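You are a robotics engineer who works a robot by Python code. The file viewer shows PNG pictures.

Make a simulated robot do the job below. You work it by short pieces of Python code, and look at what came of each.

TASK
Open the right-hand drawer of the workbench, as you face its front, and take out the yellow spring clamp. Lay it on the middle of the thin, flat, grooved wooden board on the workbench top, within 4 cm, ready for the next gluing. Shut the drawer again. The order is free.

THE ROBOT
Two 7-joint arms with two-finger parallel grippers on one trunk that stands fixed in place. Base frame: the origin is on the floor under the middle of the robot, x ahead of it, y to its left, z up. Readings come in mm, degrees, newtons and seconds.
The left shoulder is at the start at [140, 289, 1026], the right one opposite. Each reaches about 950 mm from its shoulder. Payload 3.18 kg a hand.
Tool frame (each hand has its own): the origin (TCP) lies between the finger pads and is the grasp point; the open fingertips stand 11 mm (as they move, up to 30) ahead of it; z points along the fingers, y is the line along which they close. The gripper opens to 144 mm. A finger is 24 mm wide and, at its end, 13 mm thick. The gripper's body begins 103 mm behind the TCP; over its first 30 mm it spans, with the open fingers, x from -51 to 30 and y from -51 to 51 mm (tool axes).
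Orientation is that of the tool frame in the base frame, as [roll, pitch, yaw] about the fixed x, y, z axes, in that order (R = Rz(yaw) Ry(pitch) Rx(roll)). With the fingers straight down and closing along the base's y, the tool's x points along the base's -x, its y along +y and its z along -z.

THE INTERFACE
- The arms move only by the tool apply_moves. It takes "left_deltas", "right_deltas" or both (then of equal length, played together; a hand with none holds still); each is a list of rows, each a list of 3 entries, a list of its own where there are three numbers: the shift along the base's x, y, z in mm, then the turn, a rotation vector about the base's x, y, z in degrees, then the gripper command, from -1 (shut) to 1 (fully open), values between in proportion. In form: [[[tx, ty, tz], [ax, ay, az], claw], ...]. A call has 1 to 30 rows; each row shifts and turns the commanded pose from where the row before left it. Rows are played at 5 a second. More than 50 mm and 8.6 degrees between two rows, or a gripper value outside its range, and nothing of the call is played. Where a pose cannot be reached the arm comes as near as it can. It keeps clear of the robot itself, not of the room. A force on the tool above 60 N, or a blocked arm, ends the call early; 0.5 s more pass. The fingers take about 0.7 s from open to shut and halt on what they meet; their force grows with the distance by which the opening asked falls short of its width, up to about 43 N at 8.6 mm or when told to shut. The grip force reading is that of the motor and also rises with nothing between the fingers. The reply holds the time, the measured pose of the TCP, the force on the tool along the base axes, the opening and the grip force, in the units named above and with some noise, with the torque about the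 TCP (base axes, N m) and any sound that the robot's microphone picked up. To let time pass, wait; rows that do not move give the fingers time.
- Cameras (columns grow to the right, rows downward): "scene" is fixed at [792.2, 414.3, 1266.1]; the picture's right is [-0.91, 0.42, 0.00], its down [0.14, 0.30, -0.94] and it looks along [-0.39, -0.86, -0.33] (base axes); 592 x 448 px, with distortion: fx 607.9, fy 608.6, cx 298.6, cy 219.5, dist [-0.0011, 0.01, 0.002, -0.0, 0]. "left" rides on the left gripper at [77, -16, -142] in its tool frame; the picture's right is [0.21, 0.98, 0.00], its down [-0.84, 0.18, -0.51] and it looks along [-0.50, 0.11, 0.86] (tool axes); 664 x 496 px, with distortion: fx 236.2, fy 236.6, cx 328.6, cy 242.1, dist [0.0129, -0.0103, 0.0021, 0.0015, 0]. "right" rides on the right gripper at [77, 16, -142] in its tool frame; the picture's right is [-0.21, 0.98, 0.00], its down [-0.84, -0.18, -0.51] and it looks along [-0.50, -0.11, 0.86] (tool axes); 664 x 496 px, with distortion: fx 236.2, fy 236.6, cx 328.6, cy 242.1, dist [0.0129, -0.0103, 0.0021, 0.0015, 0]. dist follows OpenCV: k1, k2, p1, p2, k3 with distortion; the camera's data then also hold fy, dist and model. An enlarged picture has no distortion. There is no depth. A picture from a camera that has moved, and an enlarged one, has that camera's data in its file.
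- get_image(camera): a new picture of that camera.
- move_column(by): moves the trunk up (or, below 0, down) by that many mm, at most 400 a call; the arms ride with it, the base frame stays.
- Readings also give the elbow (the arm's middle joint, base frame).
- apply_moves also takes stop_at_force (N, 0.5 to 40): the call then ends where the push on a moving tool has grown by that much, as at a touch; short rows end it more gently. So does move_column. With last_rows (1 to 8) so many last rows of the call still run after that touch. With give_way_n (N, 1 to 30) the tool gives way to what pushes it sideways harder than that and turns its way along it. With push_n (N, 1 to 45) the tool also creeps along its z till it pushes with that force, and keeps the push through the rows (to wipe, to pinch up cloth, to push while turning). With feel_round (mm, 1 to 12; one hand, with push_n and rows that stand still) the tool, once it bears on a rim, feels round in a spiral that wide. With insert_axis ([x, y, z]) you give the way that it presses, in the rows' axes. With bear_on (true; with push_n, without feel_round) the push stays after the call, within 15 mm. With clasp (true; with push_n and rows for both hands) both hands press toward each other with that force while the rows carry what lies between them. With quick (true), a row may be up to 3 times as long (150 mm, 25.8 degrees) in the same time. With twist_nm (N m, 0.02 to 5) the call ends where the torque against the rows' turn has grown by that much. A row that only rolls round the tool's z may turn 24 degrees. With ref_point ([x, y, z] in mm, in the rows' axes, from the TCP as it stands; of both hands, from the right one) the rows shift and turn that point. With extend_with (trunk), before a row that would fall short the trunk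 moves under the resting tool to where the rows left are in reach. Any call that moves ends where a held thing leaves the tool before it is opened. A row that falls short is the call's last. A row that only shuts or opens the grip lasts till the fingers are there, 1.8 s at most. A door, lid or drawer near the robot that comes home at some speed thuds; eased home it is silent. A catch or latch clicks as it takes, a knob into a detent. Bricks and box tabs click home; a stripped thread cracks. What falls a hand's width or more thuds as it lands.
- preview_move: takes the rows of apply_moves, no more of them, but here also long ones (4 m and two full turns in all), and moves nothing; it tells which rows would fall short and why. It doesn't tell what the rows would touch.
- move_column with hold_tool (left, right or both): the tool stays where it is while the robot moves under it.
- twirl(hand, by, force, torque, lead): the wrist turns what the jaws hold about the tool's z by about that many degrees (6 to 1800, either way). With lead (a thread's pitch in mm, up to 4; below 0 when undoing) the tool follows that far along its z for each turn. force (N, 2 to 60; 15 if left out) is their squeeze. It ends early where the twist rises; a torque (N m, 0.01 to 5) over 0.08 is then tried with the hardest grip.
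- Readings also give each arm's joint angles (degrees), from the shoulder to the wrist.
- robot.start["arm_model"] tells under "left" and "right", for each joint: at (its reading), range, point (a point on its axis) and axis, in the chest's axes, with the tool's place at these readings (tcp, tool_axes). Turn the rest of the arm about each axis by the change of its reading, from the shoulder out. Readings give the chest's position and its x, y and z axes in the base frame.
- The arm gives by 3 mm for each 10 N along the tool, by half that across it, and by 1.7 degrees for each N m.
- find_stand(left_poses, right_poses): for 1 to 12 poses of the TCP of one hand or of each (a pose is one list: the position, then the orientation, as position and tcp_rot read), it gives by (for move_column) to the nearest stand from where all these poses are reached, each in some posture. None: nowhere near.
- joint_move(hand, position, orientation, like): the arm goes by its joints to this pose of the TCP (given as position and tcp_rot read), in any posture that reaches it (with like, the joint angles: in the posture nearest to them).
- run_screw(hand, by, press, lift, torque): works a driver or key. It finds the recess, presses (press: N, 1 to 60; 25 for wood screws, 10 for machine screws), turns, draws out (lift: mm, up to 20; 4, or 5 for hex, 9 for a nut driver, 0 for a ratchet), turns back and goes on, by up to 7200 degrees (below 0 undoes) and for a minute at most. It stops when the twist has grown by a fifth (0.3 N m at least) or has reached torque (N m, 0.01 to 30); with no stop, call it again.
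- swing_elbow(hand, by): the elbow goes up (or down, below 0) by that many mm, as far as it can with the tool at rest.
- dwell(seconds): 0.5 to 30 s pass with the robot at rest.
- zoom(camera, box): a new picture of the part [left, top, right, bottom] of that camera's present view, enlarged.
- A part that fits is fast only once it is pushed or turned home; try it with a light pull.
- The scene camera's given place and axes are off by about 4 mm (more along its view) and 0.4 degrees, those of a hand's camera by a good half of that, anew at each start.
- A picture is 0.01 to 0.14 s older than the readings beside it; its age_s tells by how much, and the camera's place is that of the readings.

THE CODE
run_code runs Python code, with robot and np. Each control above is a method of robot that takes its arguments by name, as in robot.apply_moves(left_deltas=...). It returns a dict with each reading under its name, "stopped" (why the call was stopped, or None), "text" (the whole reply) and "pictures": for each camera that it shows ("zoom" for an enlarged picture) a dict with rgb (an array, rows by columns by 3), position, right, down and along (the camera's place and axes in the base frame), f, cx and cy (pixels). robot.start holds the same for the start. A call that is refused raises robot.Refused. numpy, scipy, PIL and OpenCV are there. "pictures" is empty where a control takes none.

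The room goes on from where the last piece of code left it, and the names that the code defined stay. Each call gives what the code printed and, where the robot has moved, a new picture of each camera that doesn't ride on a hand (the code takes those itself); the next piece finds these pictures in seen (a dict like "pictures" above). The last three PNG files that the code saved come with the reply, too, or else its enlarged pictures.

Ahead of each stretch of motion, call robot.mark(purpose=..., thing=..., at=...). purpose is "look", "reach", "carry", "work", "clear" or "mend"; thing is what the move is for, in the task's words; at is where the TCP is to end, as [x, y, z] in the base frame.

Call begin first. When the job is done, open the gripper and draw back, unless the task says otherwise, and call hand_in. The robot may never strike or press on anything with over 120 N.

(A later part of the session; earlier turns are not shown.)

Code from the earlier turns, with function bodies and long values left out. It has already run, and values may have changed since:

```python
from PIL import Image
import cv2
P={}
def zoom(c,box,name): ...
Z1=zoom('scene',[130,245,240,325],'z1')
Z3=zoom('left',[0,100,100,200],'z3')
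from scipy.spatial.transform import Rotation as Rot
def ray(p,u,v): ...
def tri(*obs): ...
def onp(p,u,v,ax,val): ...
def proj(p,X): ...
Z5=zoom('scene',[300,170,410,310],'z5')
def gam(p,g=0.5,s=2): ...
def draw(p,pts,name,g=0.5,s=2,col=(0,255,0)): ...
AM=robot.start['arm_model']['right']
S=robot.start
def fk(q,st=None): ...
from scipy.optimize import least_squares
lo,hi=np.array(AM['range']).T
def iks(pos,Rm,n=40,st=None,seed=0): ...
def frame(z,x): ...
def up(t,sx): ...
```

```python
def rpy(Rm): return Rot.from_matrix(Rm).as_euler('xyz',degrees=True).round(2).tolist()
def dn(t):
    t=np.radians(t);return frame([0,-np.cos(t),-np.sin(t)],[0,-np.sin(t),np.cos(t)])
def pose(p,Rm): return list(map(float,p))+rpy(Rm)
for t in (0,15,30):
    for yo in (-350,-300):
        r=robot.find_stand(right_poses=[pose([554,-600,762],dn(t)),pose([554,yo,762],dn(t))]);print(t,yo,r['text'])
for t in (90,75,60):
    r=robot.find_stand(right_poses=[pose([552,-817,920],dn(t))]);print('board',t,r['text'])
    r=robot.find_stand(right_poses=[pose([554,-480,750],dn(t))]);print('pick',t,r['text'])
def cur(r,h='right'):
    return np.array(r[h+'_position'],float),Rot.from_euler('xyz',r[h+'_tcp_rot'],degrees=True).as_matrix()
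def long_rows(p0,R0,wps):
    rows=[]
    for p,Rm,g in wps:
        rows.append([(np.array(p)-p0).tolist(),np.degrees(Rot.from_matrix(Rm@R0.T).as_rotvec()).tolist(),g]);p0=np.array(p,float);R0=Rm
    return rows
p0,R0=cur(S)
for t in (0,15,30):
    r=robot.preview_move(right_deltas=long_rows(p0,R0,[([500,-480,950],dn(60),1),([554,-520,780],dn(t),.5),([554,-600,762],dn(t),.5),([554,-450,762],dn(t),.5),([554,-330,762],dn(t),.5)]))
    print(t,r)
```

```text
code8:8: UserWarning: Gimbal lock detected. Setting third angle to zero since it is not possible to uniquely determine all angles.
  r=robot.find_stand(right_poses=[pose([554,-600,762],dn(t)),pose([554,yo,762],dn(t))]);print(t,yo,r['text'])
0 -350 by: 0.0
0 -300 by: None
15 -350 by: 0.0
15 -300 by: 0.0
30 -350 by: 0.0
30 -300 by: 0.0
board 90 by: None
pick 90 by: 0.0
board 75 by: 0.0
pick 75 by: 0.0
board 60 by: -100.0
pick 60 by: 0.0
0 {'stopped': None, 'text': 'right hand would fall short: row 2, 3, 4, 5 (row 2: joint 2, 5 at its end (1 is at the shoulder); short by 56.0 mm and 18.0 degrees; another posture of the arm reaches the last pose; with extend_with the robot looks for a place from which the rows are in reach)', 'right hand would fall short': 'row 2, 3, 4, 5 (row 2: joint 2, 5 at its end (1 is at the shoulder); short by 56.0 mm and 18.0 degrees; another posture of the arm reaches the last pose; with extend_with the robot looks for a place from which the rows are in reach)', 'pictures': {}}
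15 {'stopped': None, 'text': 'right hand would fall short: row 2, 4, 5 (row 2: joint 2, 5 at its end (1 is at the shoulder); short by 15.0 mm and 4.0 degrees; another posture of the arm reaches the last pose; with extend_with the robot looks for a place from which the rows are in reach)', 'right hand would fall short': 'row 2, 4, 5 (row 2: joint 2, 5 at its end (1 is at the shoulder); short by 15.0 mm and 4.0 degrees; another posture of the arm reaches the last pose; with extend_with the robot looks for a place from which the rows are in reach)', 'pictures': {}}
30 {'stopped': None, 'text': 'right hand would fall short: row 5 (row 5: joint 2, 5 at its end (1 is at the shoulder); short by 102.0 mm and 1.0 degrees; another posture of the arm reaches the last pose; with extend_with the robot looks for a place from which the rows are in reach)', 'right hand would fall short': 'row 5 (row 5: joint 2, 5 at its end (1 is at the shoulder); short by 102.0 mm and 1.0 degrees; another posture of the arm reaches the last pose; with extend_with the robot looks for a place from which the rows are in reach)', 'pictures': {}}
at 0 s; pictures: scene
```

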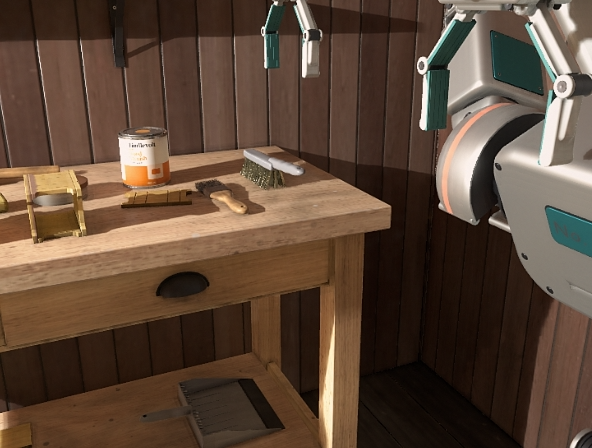

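```python
import warnings;warnings.filterwarnings('ignore')
AX=np.array(AM['axis']);AX/=np.linalg.norm(AX,axis=1)[:,None];PT=np.array(AM['point']);AT=np.array(AM['at'])
SH=PT[1];WR=PT[5];TC=np.array(AM['tcp']);TA=Rot.from_matrix(np.array(AM['tool_axes']).T).as_matrix()
def rm(a,t):
    K=np.array([[0,-a[2],a[1]],[a[2],0,-a[0]],[-a[1],a[0],0]]);return np.eye(3)+np.sin(t)*K+(1-np.cos(t))*K@K
def sp1(a,p,q):
    p=p-a*(a@p);q=q-a*(a@q);return np.arctan2(a@np.cross(p,q),p@q)
def dec3(a,b,c,R):
    # R=Ra Rb Rc
    q=R@c;ab=a@b;al=(ab*(b@c)-a@q)/(ab*ab-1);be=(ab*(a@q)-b@c)/(ab*ab-1);n=np.cross(a,b)
    g2=(1-al*al-be*be-2*al*be*ab)/(n@n)
    if g2<0:return []
    out=[]
    for s in (1,-1):
        z=al*a+be*b+s*np.sqrt(g2)*n
        t2=sp1(b,c,z);t1=sp1(a,z,q);R3=(rm(a,t1)@rm(b,t2)).T@R
        e=np.cross(c,b);out.append(np.array([t1,t2,sp1(c,e,R3@e)]))
    return out
q4s=np.linspace(2,144,600);d4=np.array([np.linalg.norm(rm(AX[3],np.radians(q-AT[3]))@(WR-PT[3])+PT[3]-SH) for q in q4s])
def chest(z=None,pitch=None,x=None):
    t=np.radians(pitch);return {'chest position':[x,0,z],'chest axes':[[np.cos(t),0,-np.sin(t)],[0,1,0],[np.sin(t),0,np.cos(t)]]}
def stand(by):
    z=1034.7+by
    if z>=1062.8:return chest(z,0,0)
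    t=np.arccos((z-782.8)/280);return chest(z,np.degrees(t),280*np.sin(t))
wrap=lambda q:(q+180)%360-180
def sols(pos,Rm,st,step=4,m=2):
    Rc=np.array(st['chest axes']).T;pc=np.array(st['chest position'])
    Rt=Rc.T@Rm@TA.T;w=Rc.T@(np.array(pos)-pc)-Rt@(TC-WR)-SH;d=np.linalg.norm(w)
    k=np.argmax(d4)
    if d>d4[k]:return []
    q4=np.interp(-d,-d4[k:],q4s[k:]);R4=rm(AX[3],np.radians(q4-AT[3]));w0=R4@(WR-PT[3])+PT[3]-SH
    u=w/d;Ra=Rot.align_vectors([u],[w0/np.linalg.norm(w0)])[0].as_matrix();out=[]
    for ps in np.arange(0,360,step):
        Rs=rm(u,np.radians(ps))@Ra
        for s in dec3(AX[0],AX[1],AX[2],Rs):
            qs=wrap(np.degrees(s)+AT[:3])
            if (qs<lo[:3]+m).any() or (qs>hi[:3]-m).any():continue
            for s2 in dec3(AX[4],AX[5],AX[6],(Rs@R4).T@Rt):
                qw=wrap(np.degrees(s2)+AT[4:])
                if (qw<lo[4:]+m).any() or (qw>hi[4:]-m).any():continue
                out.append((np.r_[qs,q4,qw],Rc@(Rs@(PT[3]-SH)+SH)+pc,Rc@(w+SH)+pc,ps))
    return out
def summ(pos,Rm,st):
    o=sols(pos,Rm,st);gs=[]
    for s in o:
        for g in gs:
            if np.abs(g[-1][0]-s[0]).max()<35:g.append(s);break
        else:gs.append([s])
    for g in gs:print('     ',g[0][0].round().astype(int),g[0][1].round().astype(int),'->',g[-1][0].round().astype(int),g[-1][1].round().astype(int))
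for by in (0,120,250):
    for nm,p,Rm in [('A20',[554,-600,768],dn(20)),('A20 open',[554,-340,768],dn(20)),('pick',[554,-480,750],dn(90)),('board75',[552,-817,910],dn(75))]:
        print(by,nm);summ(p,Rm,stand(by))
```

```text
0 A20
      [ -41  136   27  110  108 -132   26] [ 402 -530 1105] -> [ -40  139   24  110  107 -127   24] [ 410 -518 1117]
      [ 134   49 -144  110  110 -143   30] [ 387 -552 1079] -> [ 127   54 -134  110  114 -156   35] [ 372 -570 1050]
      [ 127   54 -134  110  161  156   82] [ 372 -570 1050] -> [ 127   54 -134  110  161  156   82] [ 372 -570 1050]
      [-53 126  46 110 161 156  82] [ 372 -570 1050] -> [-53 126  46 110 161 156  82] [ 372 -570 1050]
      [  41   27   -9  110   18 -155  -47] [ 256 -448  718] -> [  49  -19   30  110  -59  -82 -109] [ 304 -185  716]
      [ 41  27  -9 110  66 155   1] [ 256 -448  718] -> [ 49 -19  30 110  74  82  23] [ 304 -185  716]
      [ -37  145   17  110  106 -118   22] [ 423 -490 1138] -> [ -37  145   17  110  106 -118   22] [ 423 -490 1138]
      [ -37  145   17  110 -154  118  122] [ 423 -490 1138] -> [ -38  142   20  110 -159  123  118] [ 417 -505 1128]
0 A20 open
      [ 134    6 -144  103  146 -136   46] [ 493 -305 1118] -> [ 128   12 -135  103  157 -158   64] [ 497 -345 1083]
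      [ 134    6 -144  103 -136  136  124] [ 493 -305 1118] -> [ 128   12 -135  103 -160  158  106] [ 497 -345 1083]
      [  43  -13  -19  103  -24 -154  -53] [ 270 -198  697] -> [  41  -19  -14  103  -40 -139  -64] [ 258 -165  703]
      [ 43 -13 -19 103  26 154  -3] [ 270 -198  697] -> [ 41 -19 -14 103  33 139   9] [ 258 -165  703]
0 pick
      [ -9 127   9 109 130 -62 -47] [ 293 -576 1192] -> [ -64  103   86  109  121 -104  -24] [ 255 -635 1024]
      [ -9 127   9 109 -84  62  99] [ 293 -576 1192] -> [ -64  103   86  109 -124  104   90] [ 255 -635 1024]
      [ 156   70 -142  109  123  -86  -33] [ 265 -625 1097] -> [  55   58  -14  109  135 -156    4] [ 266 -592  865]
      [ 156   70 -142  109 -108   86   97] [ 265 -625 1097] -> [  59   64  -23  109 -162  141   64] [ 260 -609  898]
      [  85  -20   58  109    2 -159  -97] [ 451 -190  861] -> [  85  -20   58  109    2 -159  -97] [ 451 -190  861]
      [ 85 -20  58 109  44 159 -55] [ 451 -190  861] -> [ 85 -20  58 109  44 159 -55] [ 451 -190  861]
      [ 138  -21  120  109  -83  -75 -149] [ 471 -186 1143] -> [ 157   -4  144  109 -120  -46 -142] [ 432 -283 1246]
      [138 -21 120 109  55  75 -11] [ 471 -186 1143] -> [157  -4 144 109  36  46  14] [ 432 -283 1246]
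      [ -8 143  -4 109 145 -45 -65] [ 327 -510 1249] -> [ -8 130   6 109 132 -59 -50] [ 299 -564 1206]
      [ -8 143  -4 109 -59  45  92] [ 327 -510 1249] -> [ -8 130   6 109 -79  59  99] [ 299 -564 1206]
0 board75
      [ -2 115  15  62 133 -99 -78] [ 244 -614 1155] -> [ -61  104  109   62  114 -133  -61] [ 255 -635 1043]
      [  -2  115   15   62 -108   99   42] [ 244 -614 1155] -> [ -53  103   98   62 -158  130   23] [ 251 -636 1053]
      [ 164   73 -135   62  123 -114  -70] [ 241 -631 1105] -> [  89   66  -18   62  107 -159  -51] [ 293 -617  982]
      [ 164   73 -135   62 -132  114   35] [ 241 -631 1105] -> [ 127   77  -82   62 -158  130   23] [ 251 -636 1053]
      [ 91  68 -23  62 155 155  -5] [ 287 -621  990] -> [ 89  66 -18  62 148 159 -10] [ 293 -617  982]
      [  96   36   34   62   36 -161  -86] [ 416 -516  953] -> [ 165   30  136   62 -160  -68 -121] [ 358 -490 1239]
      [ 96  36  34  62  73 161 -49] [ 416 -516  953] -> [168  33 142  62 -27  68  26] [ 341 -504 1242]
      [-10 144 -33  62 -37  70  31] [ 325 -518 1241] -> [  -1  117   10   62 -103   96   42] [ 246 -610 1164]
      [ -4 135 -19  62 162 -76 -98] [ 289 -554 1228] -> [ -1 117  10  62 135 -96 -79] [ 246 -610 1164]
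120 A20
      [  65   39  -99   67   74 -134    0] [ 293 -493 1024] -> [ 44 -21  57  67 -99 -63 -80] [ 274 -186  913]
      [ 65  39 -99  67 155 134  81] [ 293 -493 1024] -> [ 44 -21  57  67  47  63  66] [ 274 -186  913]
      [ 79 -20 125  67 -35  47 117] [ 361 -189 1068] -> [ 86 -12 144  67 -63  55 128] [ 377 -228 1107]
      [ 82 -17 133  67 159 -49 -32] [ 368 -203 1085] -> [ 86 -12 144  67 146 -55 -23] [ 377 -228 1107]
      [  87   28 -145   67   96 -110    2] [ 348 -442 1110] -> [  68   39 -104   67   77 -132    1] [ 299 -492 1034]
      [  87   28 -145   67 -155  110  112] [ 348 -442 1110] -> [  85   29 -141   67 -160  113  109] [ 344 -450 1103]
      [  68   39 -104   67  160  132   84] [ 299 -492 1034] -> [  68   39 -104   67  160  132   84] [ 299 -492 1034]
120 A20 open
      [  79    5 -130   59  123 -144   28] [ 374 -296 1066] -> [  80    4 -133   59  124 -140   26] [ 376 -289 1073]
      [  36   -2  -32   59   19 -160  -10] [ 253 -256  876] -> [  31  -21    3   59  -47 -121  -46] [ 222 -162  878]
      [ 36  -2 -32  59  57 160  28] [ 253 -256  876] -> [ 31 -21   3  59  49 121  50] [ 222 -162  878]
      [  84   -1 -144   59 -146  129  107] [ 379 -266 1093] -> [  82    2 -137   59 -158  136  101] [ 378 -282 1080]
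120 pick
      [  86   54 -110   77  116  -80  -45] [ 254 -568 1129] -> [ 105   -1  145   77 -114  -52 -128] [ 378 -299 1225]
      [  86   54 -110   77 -109   80   89] [ 254 -568 1129] -> [  46   48  -42   77 -159  116   67] [ 223 -544  990]
      [ 35  31  -9  77 158 141  37] [ 228 -469  915] -> [105  -1 145  77  38  52  25] [ 378 -299 1225]
      [ 104   46 -143   77  130  -61  -56] [ 285 -537 1196] -> [  90   54 -116   77  118  -76  -47] [ 259 -565 1141]
      [ 104   46 -143   77  -83   61   91] [ 285 -537 1196] -> [  90   54 -116   77 -105   76   90] [ 259 -565 1141]
120 board75
250 A20
      [  42   19  -54   32   16 -106  -26] [ 270 -382 1035] -> [  55   -9  105   32 -160  -64  -38] [ 314 -264 1069]
      [ 42  19 -54  32 129 106  87] [ 270 -382 1035] -> [ 64  -3 144  32 -62  69 118] [ 335 -290 1100]
      [ 63  -4 140  32 160 -68 -25] [ 334 -286 1097] -> [ 64  -3 144  32 156 -69 -24] [ 335 -290 1100]
      [  63   16 -142   32   90  -94  -11] [ 326 -371 1103] -> [  43   19  -58   32   20 -106  -25] [ 272 -385 1038]
      [  63   16 -142   32 -147   94  112] [ 326 -371 1103] -> [  61   18 -130   32 -159   98  109] [ 319 -380 1095]
      [ 50  22 -87  32 159 106  96] [ 291 -394 1063] -> [ 43  19 -58  32 133 106  88] [ 272 -385 1038]
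250 A20 open
250 pick
      [ 57  47 -81  61  99 -78 -52] [ 252 -532 1142] -> [  87    1  144   61 -107  -49 -127] [ 382 -314 1239]
      [  57   47  -81   61 -125   78   83] [ 252 -532 1142] -> [  39   39  -40   61 -158   98   68] [ 224 -502 1069]
      [ 31  21  -1  61 160 115  43] [ 222 -417 1009] -> [ 87   1 144  61  47  49  27] [ 382 -314 1239]
      [  86   38 -143   61  134  -49  -67] [ 317 -497 1240] -> [ 60  47 -86  61 102 -76 -53] [ 256 -533 1151]
      [  86   38 -143   61  -71   49   88] [ 317 -497 1240] -> [  60   47  -86   61 -121   76   85] [ 256 -533 1151]
250 board75
at 0 s; pictures: none, as the robot has not moved
```

```python
def br(pos,Rm,st=S,step=2):
    o=[s for s in sols(pos,Rm,st,step,1) if s[0][0]>60 and s[0][2]<-60 and s[0][5]<0]
    o.sort(key=lambda s:s[0][2]);return o
for t in (0,10,15,20,25,30):
    print('tilt',t)
    for y in (-600,-540,-480,-420,-360,-300,-260):
        o=br([554,y,765],dn(t))
        print('   ',y,len(o),*( (o[0][0].round().astype(int),o[-1][0].round().astype(int)) if o else ()))
```

```text
tilt 0
    -600 0
    -540 0
    -480 0
    -420 0
    -360 0
    -300 0
    -260 0
tilt 10
    -600 2 [ 128   44 -146  106  119 -157   45] [ 127   45 -144  106  122 -161   48]
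    -540 1 [ 128   35 -146  107  135 -163   58] [ 128   35 -146  107  135 -163   58]
    -480 0
    -420 1 [ 128   16 -145  104  152 -160   65] [ 128   16 -145  104  152 -160   65]
    -360 2 [ 128    6 -145  100  157 -156   63] [ 127    7 -143  100  161 -161   67]
    -300 1 [ 129   -4 -145   94  162 -152   59] [ 129   -4 -145   94  162 -152   59]
    -260 0
tilt 15
    -600 4 [ 130   47 -144  108  114 -151   38] [ 126   51 -137  108  119 -162   44]
    -540 3 [ 131   37 -146  109  126 -152   47] [ 129   39 -142  109  131 -160   53]
    -480 3 [ 131   27 -145  108  136 -152   53] [ 128   30 -141  108  142 -162   60]
    -420 4 [ 131   16 -146  106  142 -146   52] [ 128   20 -141  106  149 -159   63]
    -360 5 [ 132    7 -145  102  148 -143   52] [ 128   11 -139  102  158 -160   66]
    -300 5 [ 132   -3 -145   97  154 -141   49] [ 128    1 -140   97  161 -155   62]
    -260 4 [ 132  -10 -146   92  159 -139   47] [ 130   -7 -142   92  162 -149   55]
tilt 20
    -600 6 [ 133   49 -144  109  109 -143   30] [ 124   55 -131  109  115 -159   37]
    -540 5 [ 134   39 -145  111  120 -144   38] [ 128   44 -137  111  128 -159   48]
    -480 6 [ 134   28 -146  110  129 -141   43] [ 128   35 -137  110  140 -161   57]
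    -420 6 [ 134   19 -145  108  137 -139   46] [ 129   25 -137  108  147 -159   61]
    -360 8 [ 135    8 -145  105  143 -134   44] [ 128   16 -135  105  155 -160   65]
    -300 9 [ 135   -2 -145   99  149 -131   42] [ 127    7 -134   99  162 -159   66]
    -260 8 [ 135   -9 -145   95  154 -130   40] [ 129   -1 -136   95  161 -151   58]
tilt 25
    -600 9 [ 136   51 -144  111  106 -136   23] [ 119   60 -120  111  114 -161   33]
    -540 8 [ 136   41 -145  112  116 -137   32] [ 126   50 -129  112  128 -162   46]
    -480 8 [ 137   31 -145  112  125 -134   37] [ 128   39 -132  112  137 -161   54]
    -420 9 [ 137   20 -145  110  132 -130   38] [ 128   29 -132  110  145 -159   59]
    -360 11 [ 138    9 -146  107  138 -125   38] [ 127   20 -130  107  154 -160   64]
    -300 12 [ 138   -1 -145  101  145 -123   36] [ 127   11 -129  101  160 -159   65]
    -260 12 [ 138   -7 -145   97  150 -122   35] [ 128    4 -130   97  161 -155   62]
tilt 30
    -600 12 [ 139   54 -144  112  104 -130   16] [ 111   64 -106  112  114 -163   29]
    -540 10 [ 139   44 -145  113  113 -131   25] [ 123   54 -122  113  126 -161   41]
    -480 10 [ 139   34 -145  114  122 -129   31] [ 126   44 -126  114  136 -161   50]
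    -420 11 [ 139   23 -145  112  129 -125   34] [ 127   34 -127  112  144 -160   57]
    -360 13 [ 140   12 -145  109  135 -120   33] [ 126   25 -125  109  153 -161   63]
    -300 15 [ 141    1 -145  104  142 -116   31] [ 126   16 -124  104  158 -160   66]
    -260 17 [ 142   -7 -146  100  147 -113   28] [ 125   10 -123  100  162 -161   67]
at 0 s; pictures: none, as the robot has not moved
```

```python
q0=np.array(S['right_joint angles'])
def sim(q0,q1,verbose=False):
    a=fk(q0)[0];b=fk(q1)[0];dev=0;zmin=1e9
    for s in np.linspace(0,1,21):
        p,R,pts=fk(q0+(q1-q0)*s);u=np.clip((p-a)@(b-a)/((b-a)@(b-a)),0,1);d=np.linalg.norm(p-a-u*(b-a));dev=max(dev,d);zmin=min(zmin,p[2])
        if verbose:print(round(s,2),p.round(),R[:,2].round(2),'elb',pts[3].round(),'wr',pts[5].round(),round(d))
    return round(dev),round(zmin)
for p,t in [([554,-480,830],25),([554,-450,950],45),([554,-450,1000],70),([500,-480,1050],90)]:
    o=sols(p,dn(t),S,6)
    print(p,t)
    for s in o:
        if s[0][0]>60 and s[0][2]<-60:print('   ',s[0].round(),sim(q0,s[0]))
o=br([554,-480,830],dn(25));sim(q0,o[0][0],True)
```

```text
[554, -480, 830] 25
    [ 144.   34. -143.  116.  134. -143.   38.] (242, 708)
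    [ 144.   34. -143.  116. -159.  143.  105.] (192, 735)
    [ 141.   38. -137.  116.  140. -156.   47.] (255, 711)
[554, -450, 950] 45
    [ 167.   41. -137.  116.  144. -134.   14.] (263, 879)
    [ 167.   41. -137.  116. -135.  134.   95.] (190, 844)
    [ 162.   44. -131.  116.  149. -144.   22.] (274, 877)
    [ 162.   44. -131.  116. -146.  144.   88.] (197, 847)
    [ 156.   47. -123.  116.  157. -157.   33.] (286, 874)
    [ 156.   47. -123.  116. -159.  157.   77.] (206, 852)
[554, -450, 1000] 70
    [ 166.   56. -120.  106.  158. -141.    6.] (312, 962)
    [ 166.   56. -120.  106. -132.  141.   76.] (193, 909)
    [ 158.   58. -110.  106. -143.  152.   69.] (195, 914)
[500, -480, 1050] 90
    [ 166.   71. -106.  102. -138.  161.   53.] (181, 966)
0.0 [ 381. -524. 1172.] [-0. -0. -1.] elb [  61. -491. 1319.] wr [ 381. -523. 1423.] 0
0.05 [ 402. -541. 1143.] [ 0.15  0.16 -0.98] elb [  46. -523. 1290.] wr [ 364. -581. 1388.] 22
0.1 [ 433. -548. 1119.] [ 0.32  0.32 -0.89] elb [  37. -552. 1257.] wr [ 354. -628. 1343.] 40
0.15 [ 471. -549. 1104.] [ 0.47  0.45 -0.75] elb [  33. -578. 1222.] wr [ 352. -663. 1294.] 62
0.2 [ 512. -550. 1097.] [ 0.61  0.55 -0.57] elb [  37. -600. 1186.] wr [ 358. -687. 1241.] 92
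0.25 [ 554. -552. 1094.] [ 0.72  0.58 -0.37] elb [  46. -619. 1151.] wr [ 372. -698. 1188.] 127
0.3 [ 596. -558. 1089.] [ 0.81  0.56 -0.2 ] elb [  62. -634. 1117.] wr [ 393. -697. 1137.] 163
0.35 [ 638. -564. 1075.] [ 0.87  0.48 -0.07] elb [  84. -644. 1087.] wr [ 419. -685. 1092.] 196
0.4 [ 679. -566. 1050.] [ 0.92  0.38 -0.01] elb [ 110. -651. 1060.] wr [ 447. -662. 1052.] 222
0.45 [ 717. -560. 1012.] [ 0.96  0.28 -0.03] elb [ 140. -654. 1039.] wr [ 476. -631. 1019.] 238
0.5 [ 747. -541.  964.] [ 0.97  0.2  -0.12] elb [ 173. -652. 1023.] wr [ 503. -592.  993.] 240
0.55 [ 767. -511.  908.] [ 0.95  0.15 -0.26] elb [ 207. -647. 1013.] wr [ 528. -549.  974.] 229
0.6 [ 772. -473.  851.] [ 0.89  0.12 -0.43] elb [ 243. -639. 1009.] wr [ 548. -503.  960.] 219
0.65 [ 760. -435.  798.] [ 0.79  0.08 -0.61] elb [ 277. -627. 1011.] wr [ 562. -456.  951.] 213
0.7 [ 733. -405.  753.] [ 0.64  0.02 -0.77] elb [ 311. -612. 1019.] wr [ 571. -410.  945.] 209
0.75 [ 695. -388.  722.] [ 0.48 -0.08 -0.87] elb [ 341. -594. 1033.] wr [ 575. -368.  941.] 200
0.8 [ 654. -388.  707.] [ 0.31 -0.22 -0.92] elb [ 368. -573. 1052.] wr [ 575. -331.  939.] 183
0.85 [ 615. -403.  712.] [ 0.17 -0.41 -0.9 ] elb [ 390. -550. 1075.] wr [ 571. -301.  937.] 154
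0.9 [ 584. -427.  735.] [ 0.07 -0.6  -0.8 ] elb [ 408. -525. 1101.] wr [ 566. -277.  935.] 112
0.95 [ 564. -455.  776.] [ 0.02 -0.77 -0.63] elb [ 420. -499. 1130.] wr [ 560. -261.  935.] 60
1.0 [ 554. -480.  830.] [ 0.   -0.91 -0.42] elb [ 427. -471. 1160.] wr [ 554. -253.  936.] 0
at 0 s; pictures: none, as the robot has not moved
```

```python
def boxd(p,a,b): return np.linalg.norm(np.maximum(np.maximum(np.array(a)-p,p-np.array(b)),0))
OBS=[([115,-1230,700],[1700,-578,885]),([690,-850,885],[900,-620,1000]),([500,-1020,885],[620,-900,1010]),([270,-980,885],[380,-640,960])]
def clear(q):
    p,R,pts=fk(q)
    sp=[(p+R@np.array(v),r) for v,r in [([0,80,10],15),([0,-80,10],15),([0,85,-40],20),([0,-85,-40],20),([-10,0,-120],60),([77,16,-142],35),([0,0,-190],60)]]
    sp+=[(pts[5],60),(pts[3],70),((pts[3]+pts[5])/2,60)]
    return min(boxd(c,a,b)-r for c,r in sp for a,b in OBS)
cands=[]
for x in (560,620,680):
  for y in (-380,-460):
    for z in (880,950,1020):
      for t in (30,50):
        for yaw in (0,25,50):
          Rm=Rot.from_euler('z',yaw,degrees=True).as_matrix()@dn(t)
          o=br([x,y,z],Rm,step=6)
          if not o: continue
          q=o[0][0];d,zm=sim(q0,q)
          c=min(clear(q0+(q-q0)*s) for s in np.linspace(0,1,15))
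          cands.append((d,z-zm,round(c),x,y,z,t,yaw,q.round().astype(int).tolist()))
cands.sort()
for c in cands[:40]:print(c)
```

```text
(126, 15, 23, 680, -460, 950, 30, 50, [167, 51, -143, 125, 80, -100, -36])
(131, 15, 11, 680, -460, 880, 30, 50, [154, 53, -140, 126, 72, -103, -30])
(142, 29, 11, 680, -380, 950, 30, 50, [166, 36, -142, 125, 90, -101, -24])
(148, 38, 0, 680, -380, 880, 30, 50, [158, 33, -146, 125, 82, -100, -15])
(153, 10, 30, 680, -460, 1020, 30, 50, [166, 56, -129, 122, 90, -109, -45])
(155, 12, 19, 620, -460, 880, 30, 50, [155, 61, -139, 137, 75, -114, -25])
(155, 72, -7, 680, -460, 880, 30, 25, [153, 33, -144, 111, 102, -113, -7])
(162, 20, 18, 680, -380, 1020, 30, 50, [167, 41, -131, 122, 98, -110, -33])
(162, 73, 15, 680, -460, 1020, 30, 25, [168, 34, -141, 108, 113, -117, -20])
(163, 16, 22, 560, -460, 880, 30, 50, [160, 64, -144, 144, 76, -118, -20])
(164, 10, 32, 620, -460, 950, 30, 50, [163, 63, -134, 136, 86, -116, -32])
(169, 75, 7, 680, -460, 950, 30, 25, [163, 32, -146, 110, 107, -111, -14])
(172, 4, 20, 680, -460, 880, 50, 50, [163, 54, -141, 116, 92, -87, -54])
(172, 35, 1, 620, -380, 880, 30, 50, [158, 38, -143, 137, 87, -112, -6])
(175, 25, 16, 620, -380, 950, 30, 50, [167, 41, -138, 136, 95, -112, -16])
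(175, 81, -8, 680, -380, 950, 30, 25, [161, 21, -142, 108, 117, -114, -8])
(176, 9, 41, 620, -460, 1020, 30, 50, [168, 63, -126, 133, 96, -121, -39])
(179, 66, 10, 620, -460, 950, 30, 25, [166, 38, -143, 123, 112, -122, -4])
(181, 6, 40, 560, -460, 950, 30, 50, [162, 69, -129, 144, 91, -126, -29])
(181, 10, 8, 680, -380, 880, 50, 50, [163, 39, -143, 117, 98, -84, -43])
(181, 85, -18, 680, -380, 880, 30, 25, [155, 18, -146, 108, 112, -109, -2])
(186, 66, -1, 620, -460, 880, 30, 25, [154, 40, -141, 123, 106, -125, 4])
(186, 79, 0, 680, -380, 1020, 30, 25, [166, 23, -137, 105, 123, -120, -13])
(187, 4, 28, 680, -460, 950, 50, 50, [167, 54, -136, 113, 102, -94, -59])
(188, 38, 11, 680, -460, 950, 50, 25, [166, 39, -142, 103, 118, -101, -35])
(189, 18, 28, 620, -380, 1020, 30, 50, [168, 47, -126, 133, 106, -122, -24])
(191, 0, 28, 620, -460, 880, 50, 50, [167, 62, -142, 128, 93, -96, -48])
(191, 9, 17, 680, -380, 950, 50, 50, [168, 41, -138, 114, 107, -90, -49])
(192, 31, 4, 680, -460, 880, 50, 25, [158, 41, -141, 105, 110, -99, -29])
(193, 66, 20, 620, -460, 1020, 30, 25, [167, 44, -132, 120, 122, -138, -5])
(195, 41, 3, 560, -380, 880, 30, 50, [160, 38, -143, 144, 91, -118, 2])
(198, 10, 49, 560, -460, 1020, 30, 50, [169, 70, -120, 143, 107, -133, -31])
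(199, 44, 1, 680, -380, 950, 50, 25, [167, 25, -144, 102, 125, -96, -31])
(200, 23, 22, 560, -380, 950, 30, 50, [166, 46, -133, 144, 103, -124, -8])
(202, 39, -4, 680, -380, 880, 50, 25, [159, 27, -143, 105, 117, -94, -24])
(204, 133, -39, 680, -460, 880, 30, 0, [147, 22, -145, 89, 128, -124, 4])
(206, 77, -13, 620, -380, 880, 30, 25, [156, 23, -142, 120, 116, -119, 10])
(207, 6, 19, 620, -380, 880, 50, 50, [165, 46, -140, 129, 99, -93, -35])
(207, 27, 15, 620, -460, 880, 50, 25, [165, 44, -146, 118, 110, -101, -22])
(208, 74, -1, 620, -380, 950, 30, 25, [166, 23, -142, 120, 121, -117, 1])
at 0 s; pictures: none, as the robot has not moved
```

```python
import time
def fs(p,Rm):
    r=robot.find_stand(right_poses=[pose(p,Rm)]);return r.get('by')
t0=time.time()
C=np.array([140,-288.6,1026.])
for u in ([0.5,-0.6,0.62],[-0.5,-0.7,0.5],[0.0,-0.65,0.76]):
    u=np.array(u);u/=np.linalg.norm(u);Rm=frame(u,[0,0,1])
    print(u.round(3),[(d,fs(C+d*u,Rm)) for d in range(920,1180,20)],round(time.time()-t0))
print(d4.max())
```

```text
[ 0.501 -0.602  0.622] [(920, 200.0), (940, 200.0), (960, 200.0), (980, None), (1000, None), (1020, None), (1040, None), (1060, None), (1080, None), (1100, None), (1120, None), (1140, None), (1160, None)] 2
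[-0.503 -0.704  0.503] [(920, 200.0), (940, 200.0), (960, 200.0), (980, 200.0), (1000, 200.0), (1020, 200.0), (1040, 200.0), (1060, None), (1080, None), (1100, None), (1120, None), (1140, None), (1160, None)] 3
[ 0.   -0.65  0.76] [(920, 200.0), (940, 200.0), (960, 200.0), (980, 200.0), (1000, 200.0), (1020, 200.0), (1040, 200.0), (1060, None), (1080, None), (1100, None), (1120, None), (1140, None), (1160, None)] 5
702.7908671746571
at 0 s; pictures: scene
```

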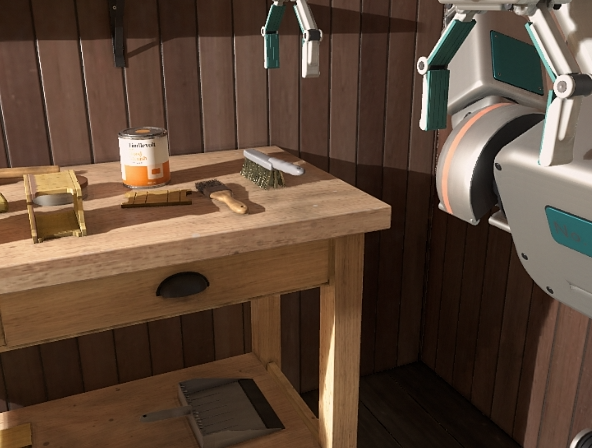

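```python
Ws=[]
for u in ([0.5,-0.6,0.62],[-0.5,-0.7,0.5],[0.0,-0.65,0.76],[0.7,-0.3,0.65]):
    u=np.array(u);u/=np.linalg.norm(u);Rm=frame(u,[0,0,1]);a,b=900,1100
    for k in range(7):
        m=(a+b)/2
        if fs(C+m*u,Rm) is None:b=m
        else:a=m
    Ws.append(C+(a-251)*u);print(a,[(d,fs(C+d*u,Rm)) for d in range(800,930,25)])
s=least_squares(lambda v:[np.linalg.norm(W-[v[0],-288.6,v[1]])-v[2] for W in Ws],[40,1226,670]);print(s.x,s.fun)
```

```text
968.75 [(800, 0.0), (825, 100.0), (850, 200.0), (875, 200.0), (900, 200.0), (925, 200.0)]
1045.3125 [(800, 0.0), (825, 100.0), (850, 100.0), (875, 100.0), (900, 200.0), (925, 200.0)]
1056.25 [(800, 0.0), (825, 100.0), (850, 100.0), (875, 100.0), (900, 200.0), (925, 200.0)]
956.25 [(800, 0.0), (825, 100.0), (850, 200.0), (875, 200.0), (900, 200.0), (925, 200.0)]
[  51.27254823 1233.75651003  667.22823256] [-0.41619312  0.06506786 -0.00578761  0.35691286]
at 0 s; pictures: scene
```

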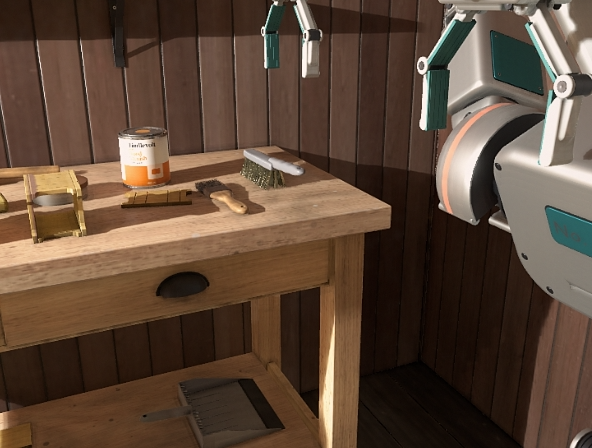

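```python
def stand(by):
    t=25.88-by*19.5/200;return chest(1034.7+by,t,280*np.sin(np.radians(t)))
def summ2(pos,Rm,st,sg):
    o=[s for s in sols(pos,Rm,st,3) if s[0][5]*sg>0 and s[0][1]<92];gs=[]
    if not o:print('      none');return
    # order by swivel
    for s in o:
        for g in gs:
            if np.abs(g[-1][0]-s[0]).max()<35:g.append(s);break
        else:gs.append([s])
    for g in gs:print('     ',len(g),g[0][0].round().astype(int),g[0][1].round().astype(int),'->',g[-1][0].round().astype(int),g[-1][1].round().astype(int))
Rb=Rot.from_euler('z',35,degrees=True).as_matrix()@dn(70)
for by in (100,160):
  for sg in (1,-1):
    print('=====',by,sg)
    for nm,p,Rm in [('A15',[554,-600,768],dn(15)),('A15 mid',[554,-470,768],dn(15)),('A15 open',[554,-330,768],dn(15)),('board',[552,-817,910],Rb)]:
        print(nm);summ2(p,Rm,stand(by),sg)
```

```text
===== 100 1
A15
      6 [  95   44 -124   88  159  146   89] [ 367 -525 1059] -> [  82   48 -103   88  131  162   65] [ 335 -540 1014]
      33 [ 43  39 -41  88  84 160  31] [ 251 -500  874] -> [ 42 -21  39  88  61  69  54] [ 268 -178  826]
      2 [105 -20 142  88 -70  49 146] [ 445 -181 1099] -> [107 -19 145  88 -74  51 147] [ 448 -190 1106]
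A15 mid
      19 [ 36  14 -27  88  52 161  15] [ 247 -364  804] -> [ 33 -21  14  88  54  96  49] [ 223 -166  809]
A15 open
      2 [ 105    2 -143   79 -154  145  111] [ 461 -280 1094] -> [ 103    3 -141   79 -160  149  107] [ 460 -288 1088]
      8 [ 36  -8 -23  79  35 156  18] [ 247 -225  802] -> [ 33 -21  -7  79  40 128  39] [ 224 -157  813]
board
      15 [ 151   77 -145   69 -115   81   22] [ 184 -640 1180] -> [  57   72  -17   69 -161  112    1] [ 198 -632 1057]
      70 [ 54  56  10  69 162 130 -23] [ 245 -593  992] -> [150  36 144  69  -6  41  -7] [ 319 -516 1310]
===== 100 -1
A15
      9 [  97   43 -127   88   98 -143   26] [ 373 -520 1067] -> [  99   42 -131   88   98 -140   26] [ 379 -515 1075]
      33 [  43   39  -41   88   45 -160   -8] [ 251 -500  874] -> [ 42 -21  39  88 -81 -69 -88] [ 268 -178  826]
      2 [105 -20 142  88 135 -49  -8] [ 445 -181 1099] -> [107 -19 145  88 133 -51  -6] [ 448 -190 1106]
      3 [ 106   36 -144   88  100 -129   23] [ 402 -488 1105] -> [ 103   39 -138   88   99 -135   25] [ 391 -502 1091]
A15 mid
      6 [ 102   24 -136   88  124 -150   45] [ 435 -420 1084] -> [ 104   23 -139   88  123 -145   42] [ 439 -412 1091]
      19 [  36   14  -27   88   15 -161  -22] [ 247 -364  804] -> [ 33 -21  14  88 -68 -96 -73] [ 223 -166  809]
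A15 open
      4 [ 105    2 -143   79  141 -145   46] [ 461 -280 1094] -> [ 101    6 -136   79  147 -160   58] [ 458 -303 1074]
      8 [  36   -8  -23   79  -11 -156  -27] [ 247 -225  802] -> [  33  -21   -7   79  -48 -128  -50] [ 224 -157  813]
board
      56 [ 151   77 -145   69  111  -81 -112] [ 184 -640 1180] -> [  91   18   69   69  -23 -109 -170] [ 425 -431 1054]
      10 [118  16 102  69 -75 -74 169] [ 431 -420 1194] -> [ 133   22  120   69 -107  -56  170] [ 398 -448 1262]
      1 [ 149   34  142   69 -160  -42 -168] [ 325 -510 1309] -> [ 149   34  142   69 -160  -42 -168] [ 325 -510 1309]
===== 160 1
A15
      53 [  73   39 -107   71  153  139   87] [ 332 -497 1046] -> [ 43 -20  50  71  48  63  73] [ 274 -184  907]
      6 [ 85 -20 131  71 -51  50 134] [ 403 -186 1081] -> [ 91 -14 145  71 -71  58 140] [ 419 -219 1109]
      2 [  77   38 -114   71  161  136   92] [ 344 -492 1060] -> [  75   39 -110   71  157  137   90] [ 338 -495 1053]
A15 mid
      2 [  80   25 -119   71  158  154   86] [ 385 -415 1057] -> [  78   25 -116   71  152  158   81] [ 381 -419 1050]
      25 [ 39  18 -42  71  70 161  33] [ 260 -381  893] -> [ 32 -20  20  71  52  94  62] [ 224 -175  880]
      1 [  91   16 -143   71 -161  130  113] [ 416 -369 1107] -> [  91   16 -143   71 -161  130  113] [ 416 -369 1107]
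A15 open
      12 [ 37  -5 -30  61  49 158  33] [ 257 -241  881] -> [ 33 -20  -2  61  45 124  54] [ 229 -161  888]
      2 [  88   -1 -143   61 -157  140  107] [ 419 -261 1089] -> [  87    0 -140   61 -162  143  104] [ 418 -267 1085]
board
      14 [ 105   76 -105   62 -120   79   22] [ 188 -634 1193] -> [  52   66  -20   62 -161  103    4] [ 196 -617 1093]
      64 [ 50  48  13  62 160 119 -20] [ 243 -566 1028] -> [130  34 145  62  10  41 -13] [ 334 -508 1315]
      5 [ 128   72 -140   62 -104   69   26] [ 199 -628 1232] -> [ 111   75 -114   62 -117   77   23] [ 190 -633 1201]
===== 160 -1
A15
      53 [  73   39 -107   71   79 -139   13] [ 332 -497 1046] -> [ 43 -20  50  71 -98 -63 -73] [ 274 -184  907]
      6 [ 85 -20 131  71 155 -50 -20] [ 403 -186 1081] -> [ 91 -14 145  71 140 -58  -9] [ 419 -219 1109]
      11 [  91   29 -144   71   95 -117   15] [ 389 -448 1113] -> [  75   39 -110   71   81 -137   14] [ 338 -495 1053]
A15 mid
      10 [  81   24 -123   71  109 -151   36] [ 390 -411 1064] -> [  83   23 -126   71  110 -148   34] [ 394 -406 1071]
      25 [  39   18  -42   71   34 -161   -3] [ 260 -381  893] -> [ 32 -20  20  71 -72 -94 -62] [ 224 -175  880]
A15 open
      7 [  85    2 -135   61  130 -149   40] [ 416 -279 1074] -> [  86    1 -138   61  130 -146   38] [ 417 -273 1080]
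      12 [  37   -5  -30   61    6 -158  -11] [ 257 -241  881] -> [  33  -20   -2   61  -49 -124  -40] [ 229 -161  888]
board
      54 [ 105   76 -105   62  104  -79 -113] [ 188 -634 1193] -> [  81   19   71   62  -24 -100 -168] [ 389 -434 1089]
      5 [ 128   72 -140   62  113  -69 -116] [ 199 -628 1232] -> [ 111   75 -114   62  106  -77 -114] [ 190 -633 1201]
at 0 s; pictures: none, as the robot has not moved
```

```python
def show(r):
    p,Rm=cur(r)
    print('t',r.get('time'),'stop:',r['stopped'],'| p',p,'z',Rm[:,2].round(3),'x',Rm[:,0].round(3),'\n F',r['right_contact_force'],'T',r['right_torque'],'w',r['right_grip_width'],'gf',r['right_finger_force'],'\n q',r['right_joint angles'],'elb',r['right_elbow'],'chest',r['chest position'])
    ex={k:v for k,v in r.items() if k not in S and k!='pictures'}
    if ex:print(ex)
robot.mark(purpose='reach',thing='right-hand drawer of the workbench',at=[554,-598,762])
r=robot.move_column(by=160,hold_tool='right');print(r['text'])
ST=r
p0,R0=cur(r)
for t in (10,15,20):
    pr=robot.preview_move(right_deltas=long_rows(p0,R0,[([480,-470,950],Rot.from_euler('z',0,degrees=True).as_matrix()@dn(55),1),([554,-500,790],dn(t),.5),([554,-600,762],dn(t),.5),([554,-450,762],dn(t),.5),([554,-330,762],dn(t),.5)]))
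    print(t,pr['text'])
```

```text
time: 2.9
left_position: [420.5, -1.4, 1318.8]
left_tcp_rot: [180.0, 0.0, -179.9]
left_contact_force: [-0.8, -0.2, -0.4]
left_torque: [-0.03, 0.02, 0.01]
left_grip_width: 144.2
left_finger_force: 0.1
left_joint angles: [141.9, 6.0, -95.7, 73.5, -88.8, 130.0, -156.0]
left_elbow: [293.9, 295.8, 1472.2]
right_position: [379.5, -523.3, 1170.1]
right_tcp_rot: [180.0, -0.4, 179.8]
right_contact_force: [0.0, 0.4, 0.3]
right_torque: [-0.04, 0.0, -0.04]
right_grip_width: 143.5
right_finger_force: 0.1
right_joint angles: [12.1, 129.0, -2.6, 108.2, -83.8, 105.1, 159.4]
right_elbow: [47.2, -571.2, 1422.3]
trunk travel left (down, up): [-274.0, 95.0]
chest position: [37.1, -0.7, 1192.9]
chest axes: [[0.9994, 0.0, -0.0353], [0.0, 1.0, 0.0], [0.0353, 0.0, 0.9994]]
10 right hand would fall short: row 2, 3, 4, 5 (row 2: joint 1, 2 at its end (1 is at the shoulder); short by 112.0 mm and 28.0 degrees; another posture of the arm reaches the last pose; with extend_with the robot looks for a place from which the rows are in reach)
15 right hand would fall short: row 2, 3, 4, 5 (row 2: joint 1, 2 at its end (1 is at the shoulder); short by 107.0 mm and 24.0 degrees; another posture of the arm reaches the last pose; with extend_with the robot looks for a place from which the rows are in reach)
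20 right hand would fall short: row 2, 3, 4, 5 (row 2: joint 1, 2 at its end (1 is at the shoulder); short by 102.0 mm and 20.0 degrees; another posture of the arm reaches the last pose; with extend_with the robot looks for a place from which the rows are in reach)
at 3 s; pictures: scene
```

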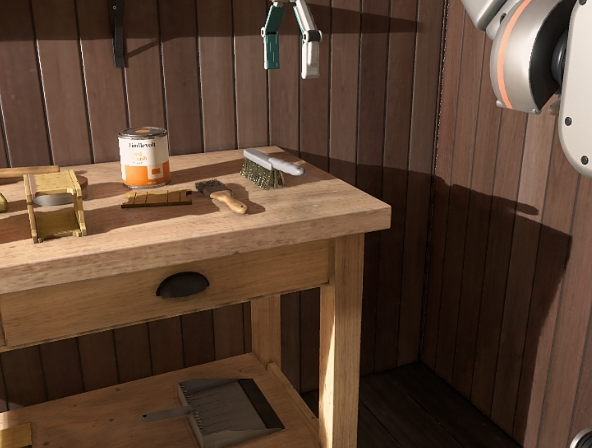

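```python
S=dict(S);S.update({k:ST[k] for k in ('chest position','chest axes')})
q0=np.array(ST['right_joint angles']);print(fk(q0)[0])
for t in (10,15,20):
  for y in (-600,-470,-330,-280):
    print(t,y);summ2([554,y,766],dn(t),S,1)
for t in (90,70):
    print('pick',t);summ2([554,-480,750],dn(t),S,1)
print('board');summ2([552,-817,910],Rb,S,1)
```

```text
[ 380.48496106 -524.16200341 1170.56215496]
10 -600
      51 [ 53  36 -87  63 129 144  73] [ 302 -477  996] -> [ 40 -21  60  63  29  62  86] [ 285 -186  926]
      9 [ 70 -20 121  63 -43  56 126] [ 375 -188 1043] -> [ 79 -12 145  63 -74  67 135] [ 401 -230 1084]
      8 [  67   33 -116   63  160  136   92] [ 341 -466 1046] -> [ 55  36 -91  63 133 143  75] [ 307 -477 1003]
10 -470
      28 [ 34  17 -47  63  72 159  39] [ 266 -371  904] -> [ 27 -21  25  63  42  92  70] [ 231 -173  892]
      3 [  70   20 -123   63  160  153   86] [ 378 -386 1046] -> [  68   21 -117   63  148  159   77] [ 370 -394 1035]
10 -330
      14 [ 33  -6 -33  50  50 158  38] [ 267 -236  898] -> [ 29 -21   2  50  39 124  60] [ 239 -161  903]
10 -280
      9 [ 36 -13 -31  41  47 160  40] [ 277 -193  917] -> [ 33 -20 -10  41  40 139  55] [ 260 -159  918]
15 -600
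      51 [ 57  38 -92  67 141 140  78] [ 307 -491 1018] -> [ 38 -21  56  67  42  62  77] [ 279 -184  922]
      7 [ 75 -20 126  67 -44  51 128] [ 386 -188 1069] -> [ 82 -13 144  67 -69  59 136] [ 405 -223 1102]
      1 [  82   27 -145   67 -162  115  115] [ 380 -439 1109] -> [  82   27 -145   67 -162  115  115] [ 380 -439 1109]
      5 [  67   37 -111   67  160  134   91] [ 333 -484 1052] -> [ 59  38 -96  67 144 139  81] [ 312 -491 1025]
15 -470
      4 [  68   24 -112   67  149  157   78] [ 365 -413 1040] -> [  69   24 -115   67  154  154   83] [ 370 -410 1047]
      27 [ 34  18 -45  67  76 159  38] [ 261 -379  903] -> [ 27 -21  24  67  49  92  65] [ 227 -172  891]
      1 [  81   15 -142   67 -161  129  111] [ 403 -364 1100] -> [  81   15 -142   67 -161  129  111] [ 403 -364 1100]
15 -330
      13 [ 32  -4 -32  56  53 159  35] [ 262 -244  893] -> [ 27 -20  -1  56  46 124  56] [ 232 -165  897]
      2 [  79   -3 -143   56 -155  138  106] [ 404 -254 1084] -> [  78   -2 -141   56 -160  140  103] [ 403 -259 1079]
15 -280
      10 [ 35 -11 -32  49  48 162  36] [ 271 -204  908] -> [ 31 -21  -8  49  44 136  53] [ 248 -156  911]
      2 [  76   -9 -143   49 -157  142  100] [ 393 -213 1070] -> [  75   -8 -141   49 -161  144   98] [ 392 -218 1066]
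20 -600
      51 [ 61  41 -97  71 152 135  84] [ 310 -504 1038] -> [ 38 -20  52  71  53  63  67] [ 276 -185  919]
      7 [ 77 -21 126  71 -38  44 126] [ 389 -183 1084] -> [ 84 -14 143  71 -64  52 136] [ 409 -220 1120]
      1 [  84   30 -143   71 -160  112  116] [ 375 -455 1124] -> [  84   30 -143   71 -160  112  116] [ 375 -455 1124]
      2 [  66   40 -105   71  159  133   89] [ 320 -501 1053] -> [  64   41 -101   71  155  134   86] [ 315 -503 1046]
20 -470
      5 [  70   27 -113   72  159  150   86] [ 366 -427 1055] -> [ 63  29 -99  72 136 162  69] [ 347 -436 1025]
      26 [ 34  20 -44  72  80 160  36] [ 260 -391  906] -> [ 26 -20  21  72  57  94  59] [ 223 -177  887]
      2 [  84   16 -143   72 -155  122  116] [ 405 -374 1121] -> [  83   18 -140   72 -159  125  114] [ 402 -381 1115]
20 -330
      13 [ 32  -3 -33  62  55 161  31] [ 260 -255  890] -> [ 26 -20  -2  62  51 124  52] [ 227 -167  893]
      4 [  82   -1 -144   62 -147  130  113] [ 411 -264 1106] -> [  79    2 -136   62 -161  138  106] [ 408 -282 1091]
20 -280
      4 [  78   -4 -136   55 -161  142  102] [ 401 -240 1081] -> [  79   -5 -138   55 -156  139  104] [ 402 -235 1085]
      9 [ 33 -10 -30  55  51 160  34] [ 264 -210  902] -> [ 29 -20 -10  55  49 135  50] [ 241 -160  905]
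pick 90
      16 [  84   58 -110   83 -112   75   95] [ 271 -583 1152] -> [  38   49  -36   83 -160  113   70] [ 224 -553 1003]
      59 [ 29  31  -7  83 161 137  41] [ 225 -476  927] -> [104  -3 143  83  51  49  15] [ 419 -287 1242]
      8 [ 105   49 -145   83  -86   55   98] [ 310 -551 1223] -> [  88   57 -115   83 -109   72   96] [ 275 -581 1162]
pick 70
      11 [  90   49 -121   88 -131   84  112] [ 314 -548 1166] -> [  58   52  -74   88 -162  110   91] [ 269 -557 1062]
      34 [ 35  40 -34  88 162 133  62] [ 238 -510  964] -> [ 42 -21  47  88  90 107  12] [ 296 -182  937]
      5 [ 97 -21 133  88  55  38  31] [ 406 -180 1201] -> [103 -15 143  88  40  30  43] [ 412 -213 1233]
      6 [ 102   41 -143   88 -114   69  120] [ 343 -515 1219] -> [  92   48 -125   88 -128   82  113] [ 319 -544 1176]
board
      11 [  81   74  -82   59 -129   84   19] [ 187 -630 1171] -> [  48   65  -25   59 -161  102    4] [ 196 -614 1098]
      63 [ 44  48  10  59 161 117 -18] [ 240 -565 1037] -> [119  33 144  59  13  43 -14] [ 331 -503 1304]
      9 [ 118   69 -141   59 -100   67   25] [ 203 -622 1236] -> [  86   74  -90   59 -126   82   20] [ 188 -630 1178]
at 3 s; pictures: none, as the robot has not moved
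```

```python
cands=[]
for x in (500,554):
  for y in (-400,-470):
    for z,t in ((790,12),(830,20),(880,30),(940,40)):
      for yaw in (0,20):
          Rm=Rot.from_euler('z',yaw,degrees=True).as_matrix()@dn(t)
          o=[s for s in sols([x,y,z],Rm,S,15,6) if s[0][5]>0 and s[0][1]<80 and s[0][0]<60]
          for s_ in o:
            q=s_[0];d,zm=sim(q0,q)
            c=min(clear(q0+(q-q0)*s) for s in np.linspace(0,1,15))
            cands.append((d,z-zm,round(c),x,y,z,t,yaw,q.round().astype(int).tolist()))
cands.sort()
for c in cands[:30]:print(c)
print()
for c in [c for c in cands if c[7]==0 and c[3]==554][:20]:print(c)
```

```text
(127, 0, 7, 554, -400, 790, 12, 0, [27, -2, -21, 66, 55, 141, 40])
(133, 0, 6, 554, -400, 790, 12, 0, [25, -9, -9, 66, 52, 127, 48])
(138, 0, -1, 554, -470, 790, 12, 0, [26, 7, -23, 69, 65, 138, 42])
(138, 0, 6, 500, -400, 790, 12, 0, [19, 3, -26, 79, 46, 155, 26])
(140, 0, 0, 554, -470, 790, 12, 0, [30, 14, -36, 69, 67, 154, 34])
(143, 0, -2, 500, -400, 790, 12, 0, [16, -6, -14, 79, 50, 134, 39])
(143, 0, -1, 554, -470, 790, 12, 0, [24, -1, -10, 69, 62, 124, 48])
(147, 0, 0, 500, -470, 790, 12, 0, [19, 11, -26, 82, 58, 149, 31])
(147, 0, 8, 554, -400, 790, 12, 20, [27, 20, -51, 86, 74, 150, 36])
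(148, 0, 2, 500, -400, 790, 12, 0, [15, -15, -3, 79, 48, 118, 49])
(149, 0, -3, 554, -470, 790, 12, 0, [23, -9, 3, 69, 57, 111, 54])
(150, 0, 8, 554, -400, 830, 20, 0, [26, -3, -17, 78, 55, 143, 27])
(151, 0, 1, 554, -400, 790, 12, 20, [19, 13, -38, 86, 73, 133, 42])
(151, 0, 3, 500, -470, 790, 12, 0, [15, 3, -14, 82, 59, 131, 41])
(154, 0, -14, 554, -470, 790, 12, 20, [37, 35, -67, 89, 90, 156, 44])
(155, 0, 0, 554, -400, 790, 12, 20, [14, 5, -25, 86, 71, 118, 46])
(155, 0, 8, 554, -400, 830, 20, 0, [25, -12, -5, 78, 55, 126, 36])
(156, 0, -15, 554, -470, 790, 12, 20, [26, 29, -51, 89, 87, 142, 45])
(156, 0, -4, 500, -470, 790, 12, 0, [14, -7, -2, 82, 57, 115, 48])
(159, 0, -15, 554, -470, 790, 12, 20, [19, 22, -36, 89, 84, 129, 47])
(159, 0, -6, 554, -400, 790, 12, 20, [11, -4, -14, 86, 68, 104, 51])
(161, 0, 2, 500, -470, 790, 12, 0, [15, -16, 10, 82, 53, 101, 55])
(161, 0, 6, 554, -470, 830, 20, 0, [26, 7, -17, 82, 65, 141, 29])
(162, 0, 3, 500, -400, 830, 20, 0, [19, 1, -21, 91, 46, 154, 16])
(163, 0, -15, 554, -470, 790, 12, 20, [13, 13, -24, 89, 81, 115, 49])
(163, 0, 0, 500, -400, 790, 12, 20, [13, 17, -40, 96, 66, 143, 35])
(164, 0, 0, 554, -400, 790, 12, 20, [9, -14, -3, 86, 64, 90, 56])
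(165, 0, 6, 554, -470, 830, 20, 0, [24, -3, -5, 82, 64, 125, 35])
(166, 0, 0, 500, -400, 830, 20, 0, [16, -9, -10, 91, 52, 132, 30])
(167, 0, -14, 554, -470, 790, 12, 20, [10, 4, -12, 89, 77, 101, 51])

(127, 0, 7, 554, -400, 790, 12, 0, [27, -2, -21, 66, 55, 141, 40])
(133, 0, 6, 554, -400, 790, 12, 0, [25, -9, -9, 66, 52, 127, 48])
(138, 0, -1, 554, -470, 790, 12, 0, [26, 7, -23, 69, 65, 138, 42])
(140, 0, 0, 554, -470, 790, 12, 0, [30, 14, -36, 69, 67, 154, 34])
(143, 0, -1, 554, -470, 790, 12, 0, [24, -1, -10, 69, 62, 124, 48])
(149, 0, -3, 554, -470, 790, 12, 0, [23, -9, 3, 69, 57, 111, 54])
(150, 0, 8, 554, -400, 830, 20, 0, [26, -3, -17, 78, 55, 143, 27])
(155, 0, 8, 554, -400, 830, 20, 0, [25, -12, -5, 78, 55, 126, 36])
(161, 0, 6, 554, -470, 830, 20, 0, [26, 7, -17, 82, 65, 141, 29])
(165, 0, 6, 554, -470, 830, 20, 0, [24, -3, -5, 82, 64, 125, 35])
(171, 0, 7, 554, -470, 830, 20, 0, [24, -12, 6, 82, 61, 110, 41])
(174, 0, 9, 554, -400, 880, 30, 0, [28, -7, -9, 90, 54, 145, 13])
(179, 0, 12, 554, -400, 880, 30, 0, [28, -17, 2, 90, 56, 126, 23])
(188, 0, 12, 554, -470, 880, 30, 0, [28, 3, -9, 92, 63, 145, 12])
(192, 0, 8, 554, -470, 880, 30, 0, [28, -7, 2, 92, 65, 127, 20])
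(199, 0, 19, 554, -400, 940, 40, 0, [35, -14, 1, 97, 50, 147, -3])
(213, 0, 20, 554, -470, 940, 40, 0, [35, -3, 1, 98, 57, 151, -7])
(220, 0, 20, 554, -470, 940, 40, 0, [36, -14, 11, 98, 62, 130, 4])
at 3 s; pictures: none, as the robot has not moved
```

```python
o=[s for s in sols([554,-400,790],dn(12),S,5,6) if s[0][5]>0 and s[0][1]<80 and s[0][0]<60]
q1=min(o,key=lambda s:abs(s[0][1]+5))[0];print(q1.round(1))
sim(q0,q1,True)
print([round(clear(q0+(q1-q0)*s)) for s in np.linspace(0,1,21)])
print('brush',tri((P['scene'],303.5,171),(P['right'],218,125.5)),tri((P['scene'],245,151),(P['right'],58,170)))
```

```text
[ 26.2  -4.2 -17.2  65.6  54.5 136.3  42.5]
0.0 [ 380. -524. 1171.] [-0.01 -0.   -1.  ] elb [  48. -573. 1422.] wr [ 382. -524. 1422.] 0
0.05 [ 379. -494. 1157.] [-0.03  0.24 -0.97] elb [  52. -598. 1388.] wr [ 386. -555. 1401.] 26
0.1 [ 380. -464. 1154.] [-0.05  0.47 -0.88] elb [  57. -618. 1351.] wr [ 391. -583. 1375.] 54
0.15 [ 381. -438. 1160.] [-0.07  0.67 -0.74] elb [  63. -634. 1312.] wr [ 398. -607. 1345.] 80
0.2 [ 382. -418. 1174.] [-0.09  0.83 -0.55] elb [  71. -645. 1272.] wr [ 405. -627. 1311.] 102
0.25 [ 385. -407. 1192.] [-0.12  0.94 -0.32] elb [  80. -652. 1231.] wr [ 414. -642. 1273.] 118
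0.3 [ 388. -404. 1213.] [-0.15  0.99 -0.08] elb [  90. -653. 1190.] wr [ 424. -652. 1233.] 127
0.35 [ 391. -412. 1233.] [-0.18  0.97  0.17] elb [ 101. -649. 1149.] wr [ 435. -655. 1191.] 129
0.4 [ 397. -428. 1249.] [-0.2   0.89  0.4 ] elb [ 112. -641. 1110.] wr [ 447. -652. 1148.] 125
0.45 [ 403. -452. 1257.] [-0.23  0.76  0.61] elb [ 125. -627. 1072.] wr [ 460. -643. 1105.] 115
0.5 [ 412. -481. 1257.] [-0.25  0.58  0.78] elb [ 138. -609. 1035.] wr [ 474. -627. 1062.] 101
0.55 [ 423. -512. 1245.] [-0.26  0.36  0.9 ] elb [ 151. -587. 1002.] wr [ 487. -604. 1021.] 87
0.6 [ 436. -542. 1222.] [-0.26  0.13  0.96] elb [ 163. -560.  971.] wr [ 501. -574.  982.] 78
0.65 [ 451. -567. 1187.] [-0.25 -0.12  0.96] elb [ 176. -530.  944.] wr [ 513. -538.  946.] 84
0.7 [ 468. -585. 1142.] [-0.23 -0.36  0.91] elb [ 188. -496.  921.] wr [ 525. -496.  914.] 102
0.75 [ 486. -591. 1088.] [-0.2  -0.57  0.8 ] elb [ 199. -460.  902.] wr [ 536. -448.  887.] 116
0.8 [ 505. -584. 1027.] [-0.16 -0.75  0.64] elb [ 209. -421.  887.] wr [ 545. -396.  866.] 121
0.85 [ 522. -561.  964.] [-0.12 -0.88  0.45] elb [ 218. -380.  877.] wr [ 551. -340.  850.] 114
0.9 [ 537. -523.  901.] [-0.07 -0.97  0.24] elb [ 224. -338.  871.] wr [ 555. -280.  841.] 92
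0.95 [ 548. -469.  842.] [-0.03 -1.    0.01] elb [ 230. -296.  870.] wr [ 556. -218.  838.] 54
1.0 [ 554. -400.  790.] [ 0.   -0.98 -0.21] elb [ 233. -253.  874.] wr [ 554. -155.  842.] 0
[189, 167, 170, 188, 203, 226, 192, 150, 109, 68, 31, 8, 15, 6, 19, 48, 37, 33, 31, 82, 153]
brush (array([ 292.3, -659.3,  957.7]), [4.4, 4.4]) (array([ 303.1, -950.7,  936.8]), [4.3, 4.3])
at 3 s; pictures: none, as the robot has not moved
```

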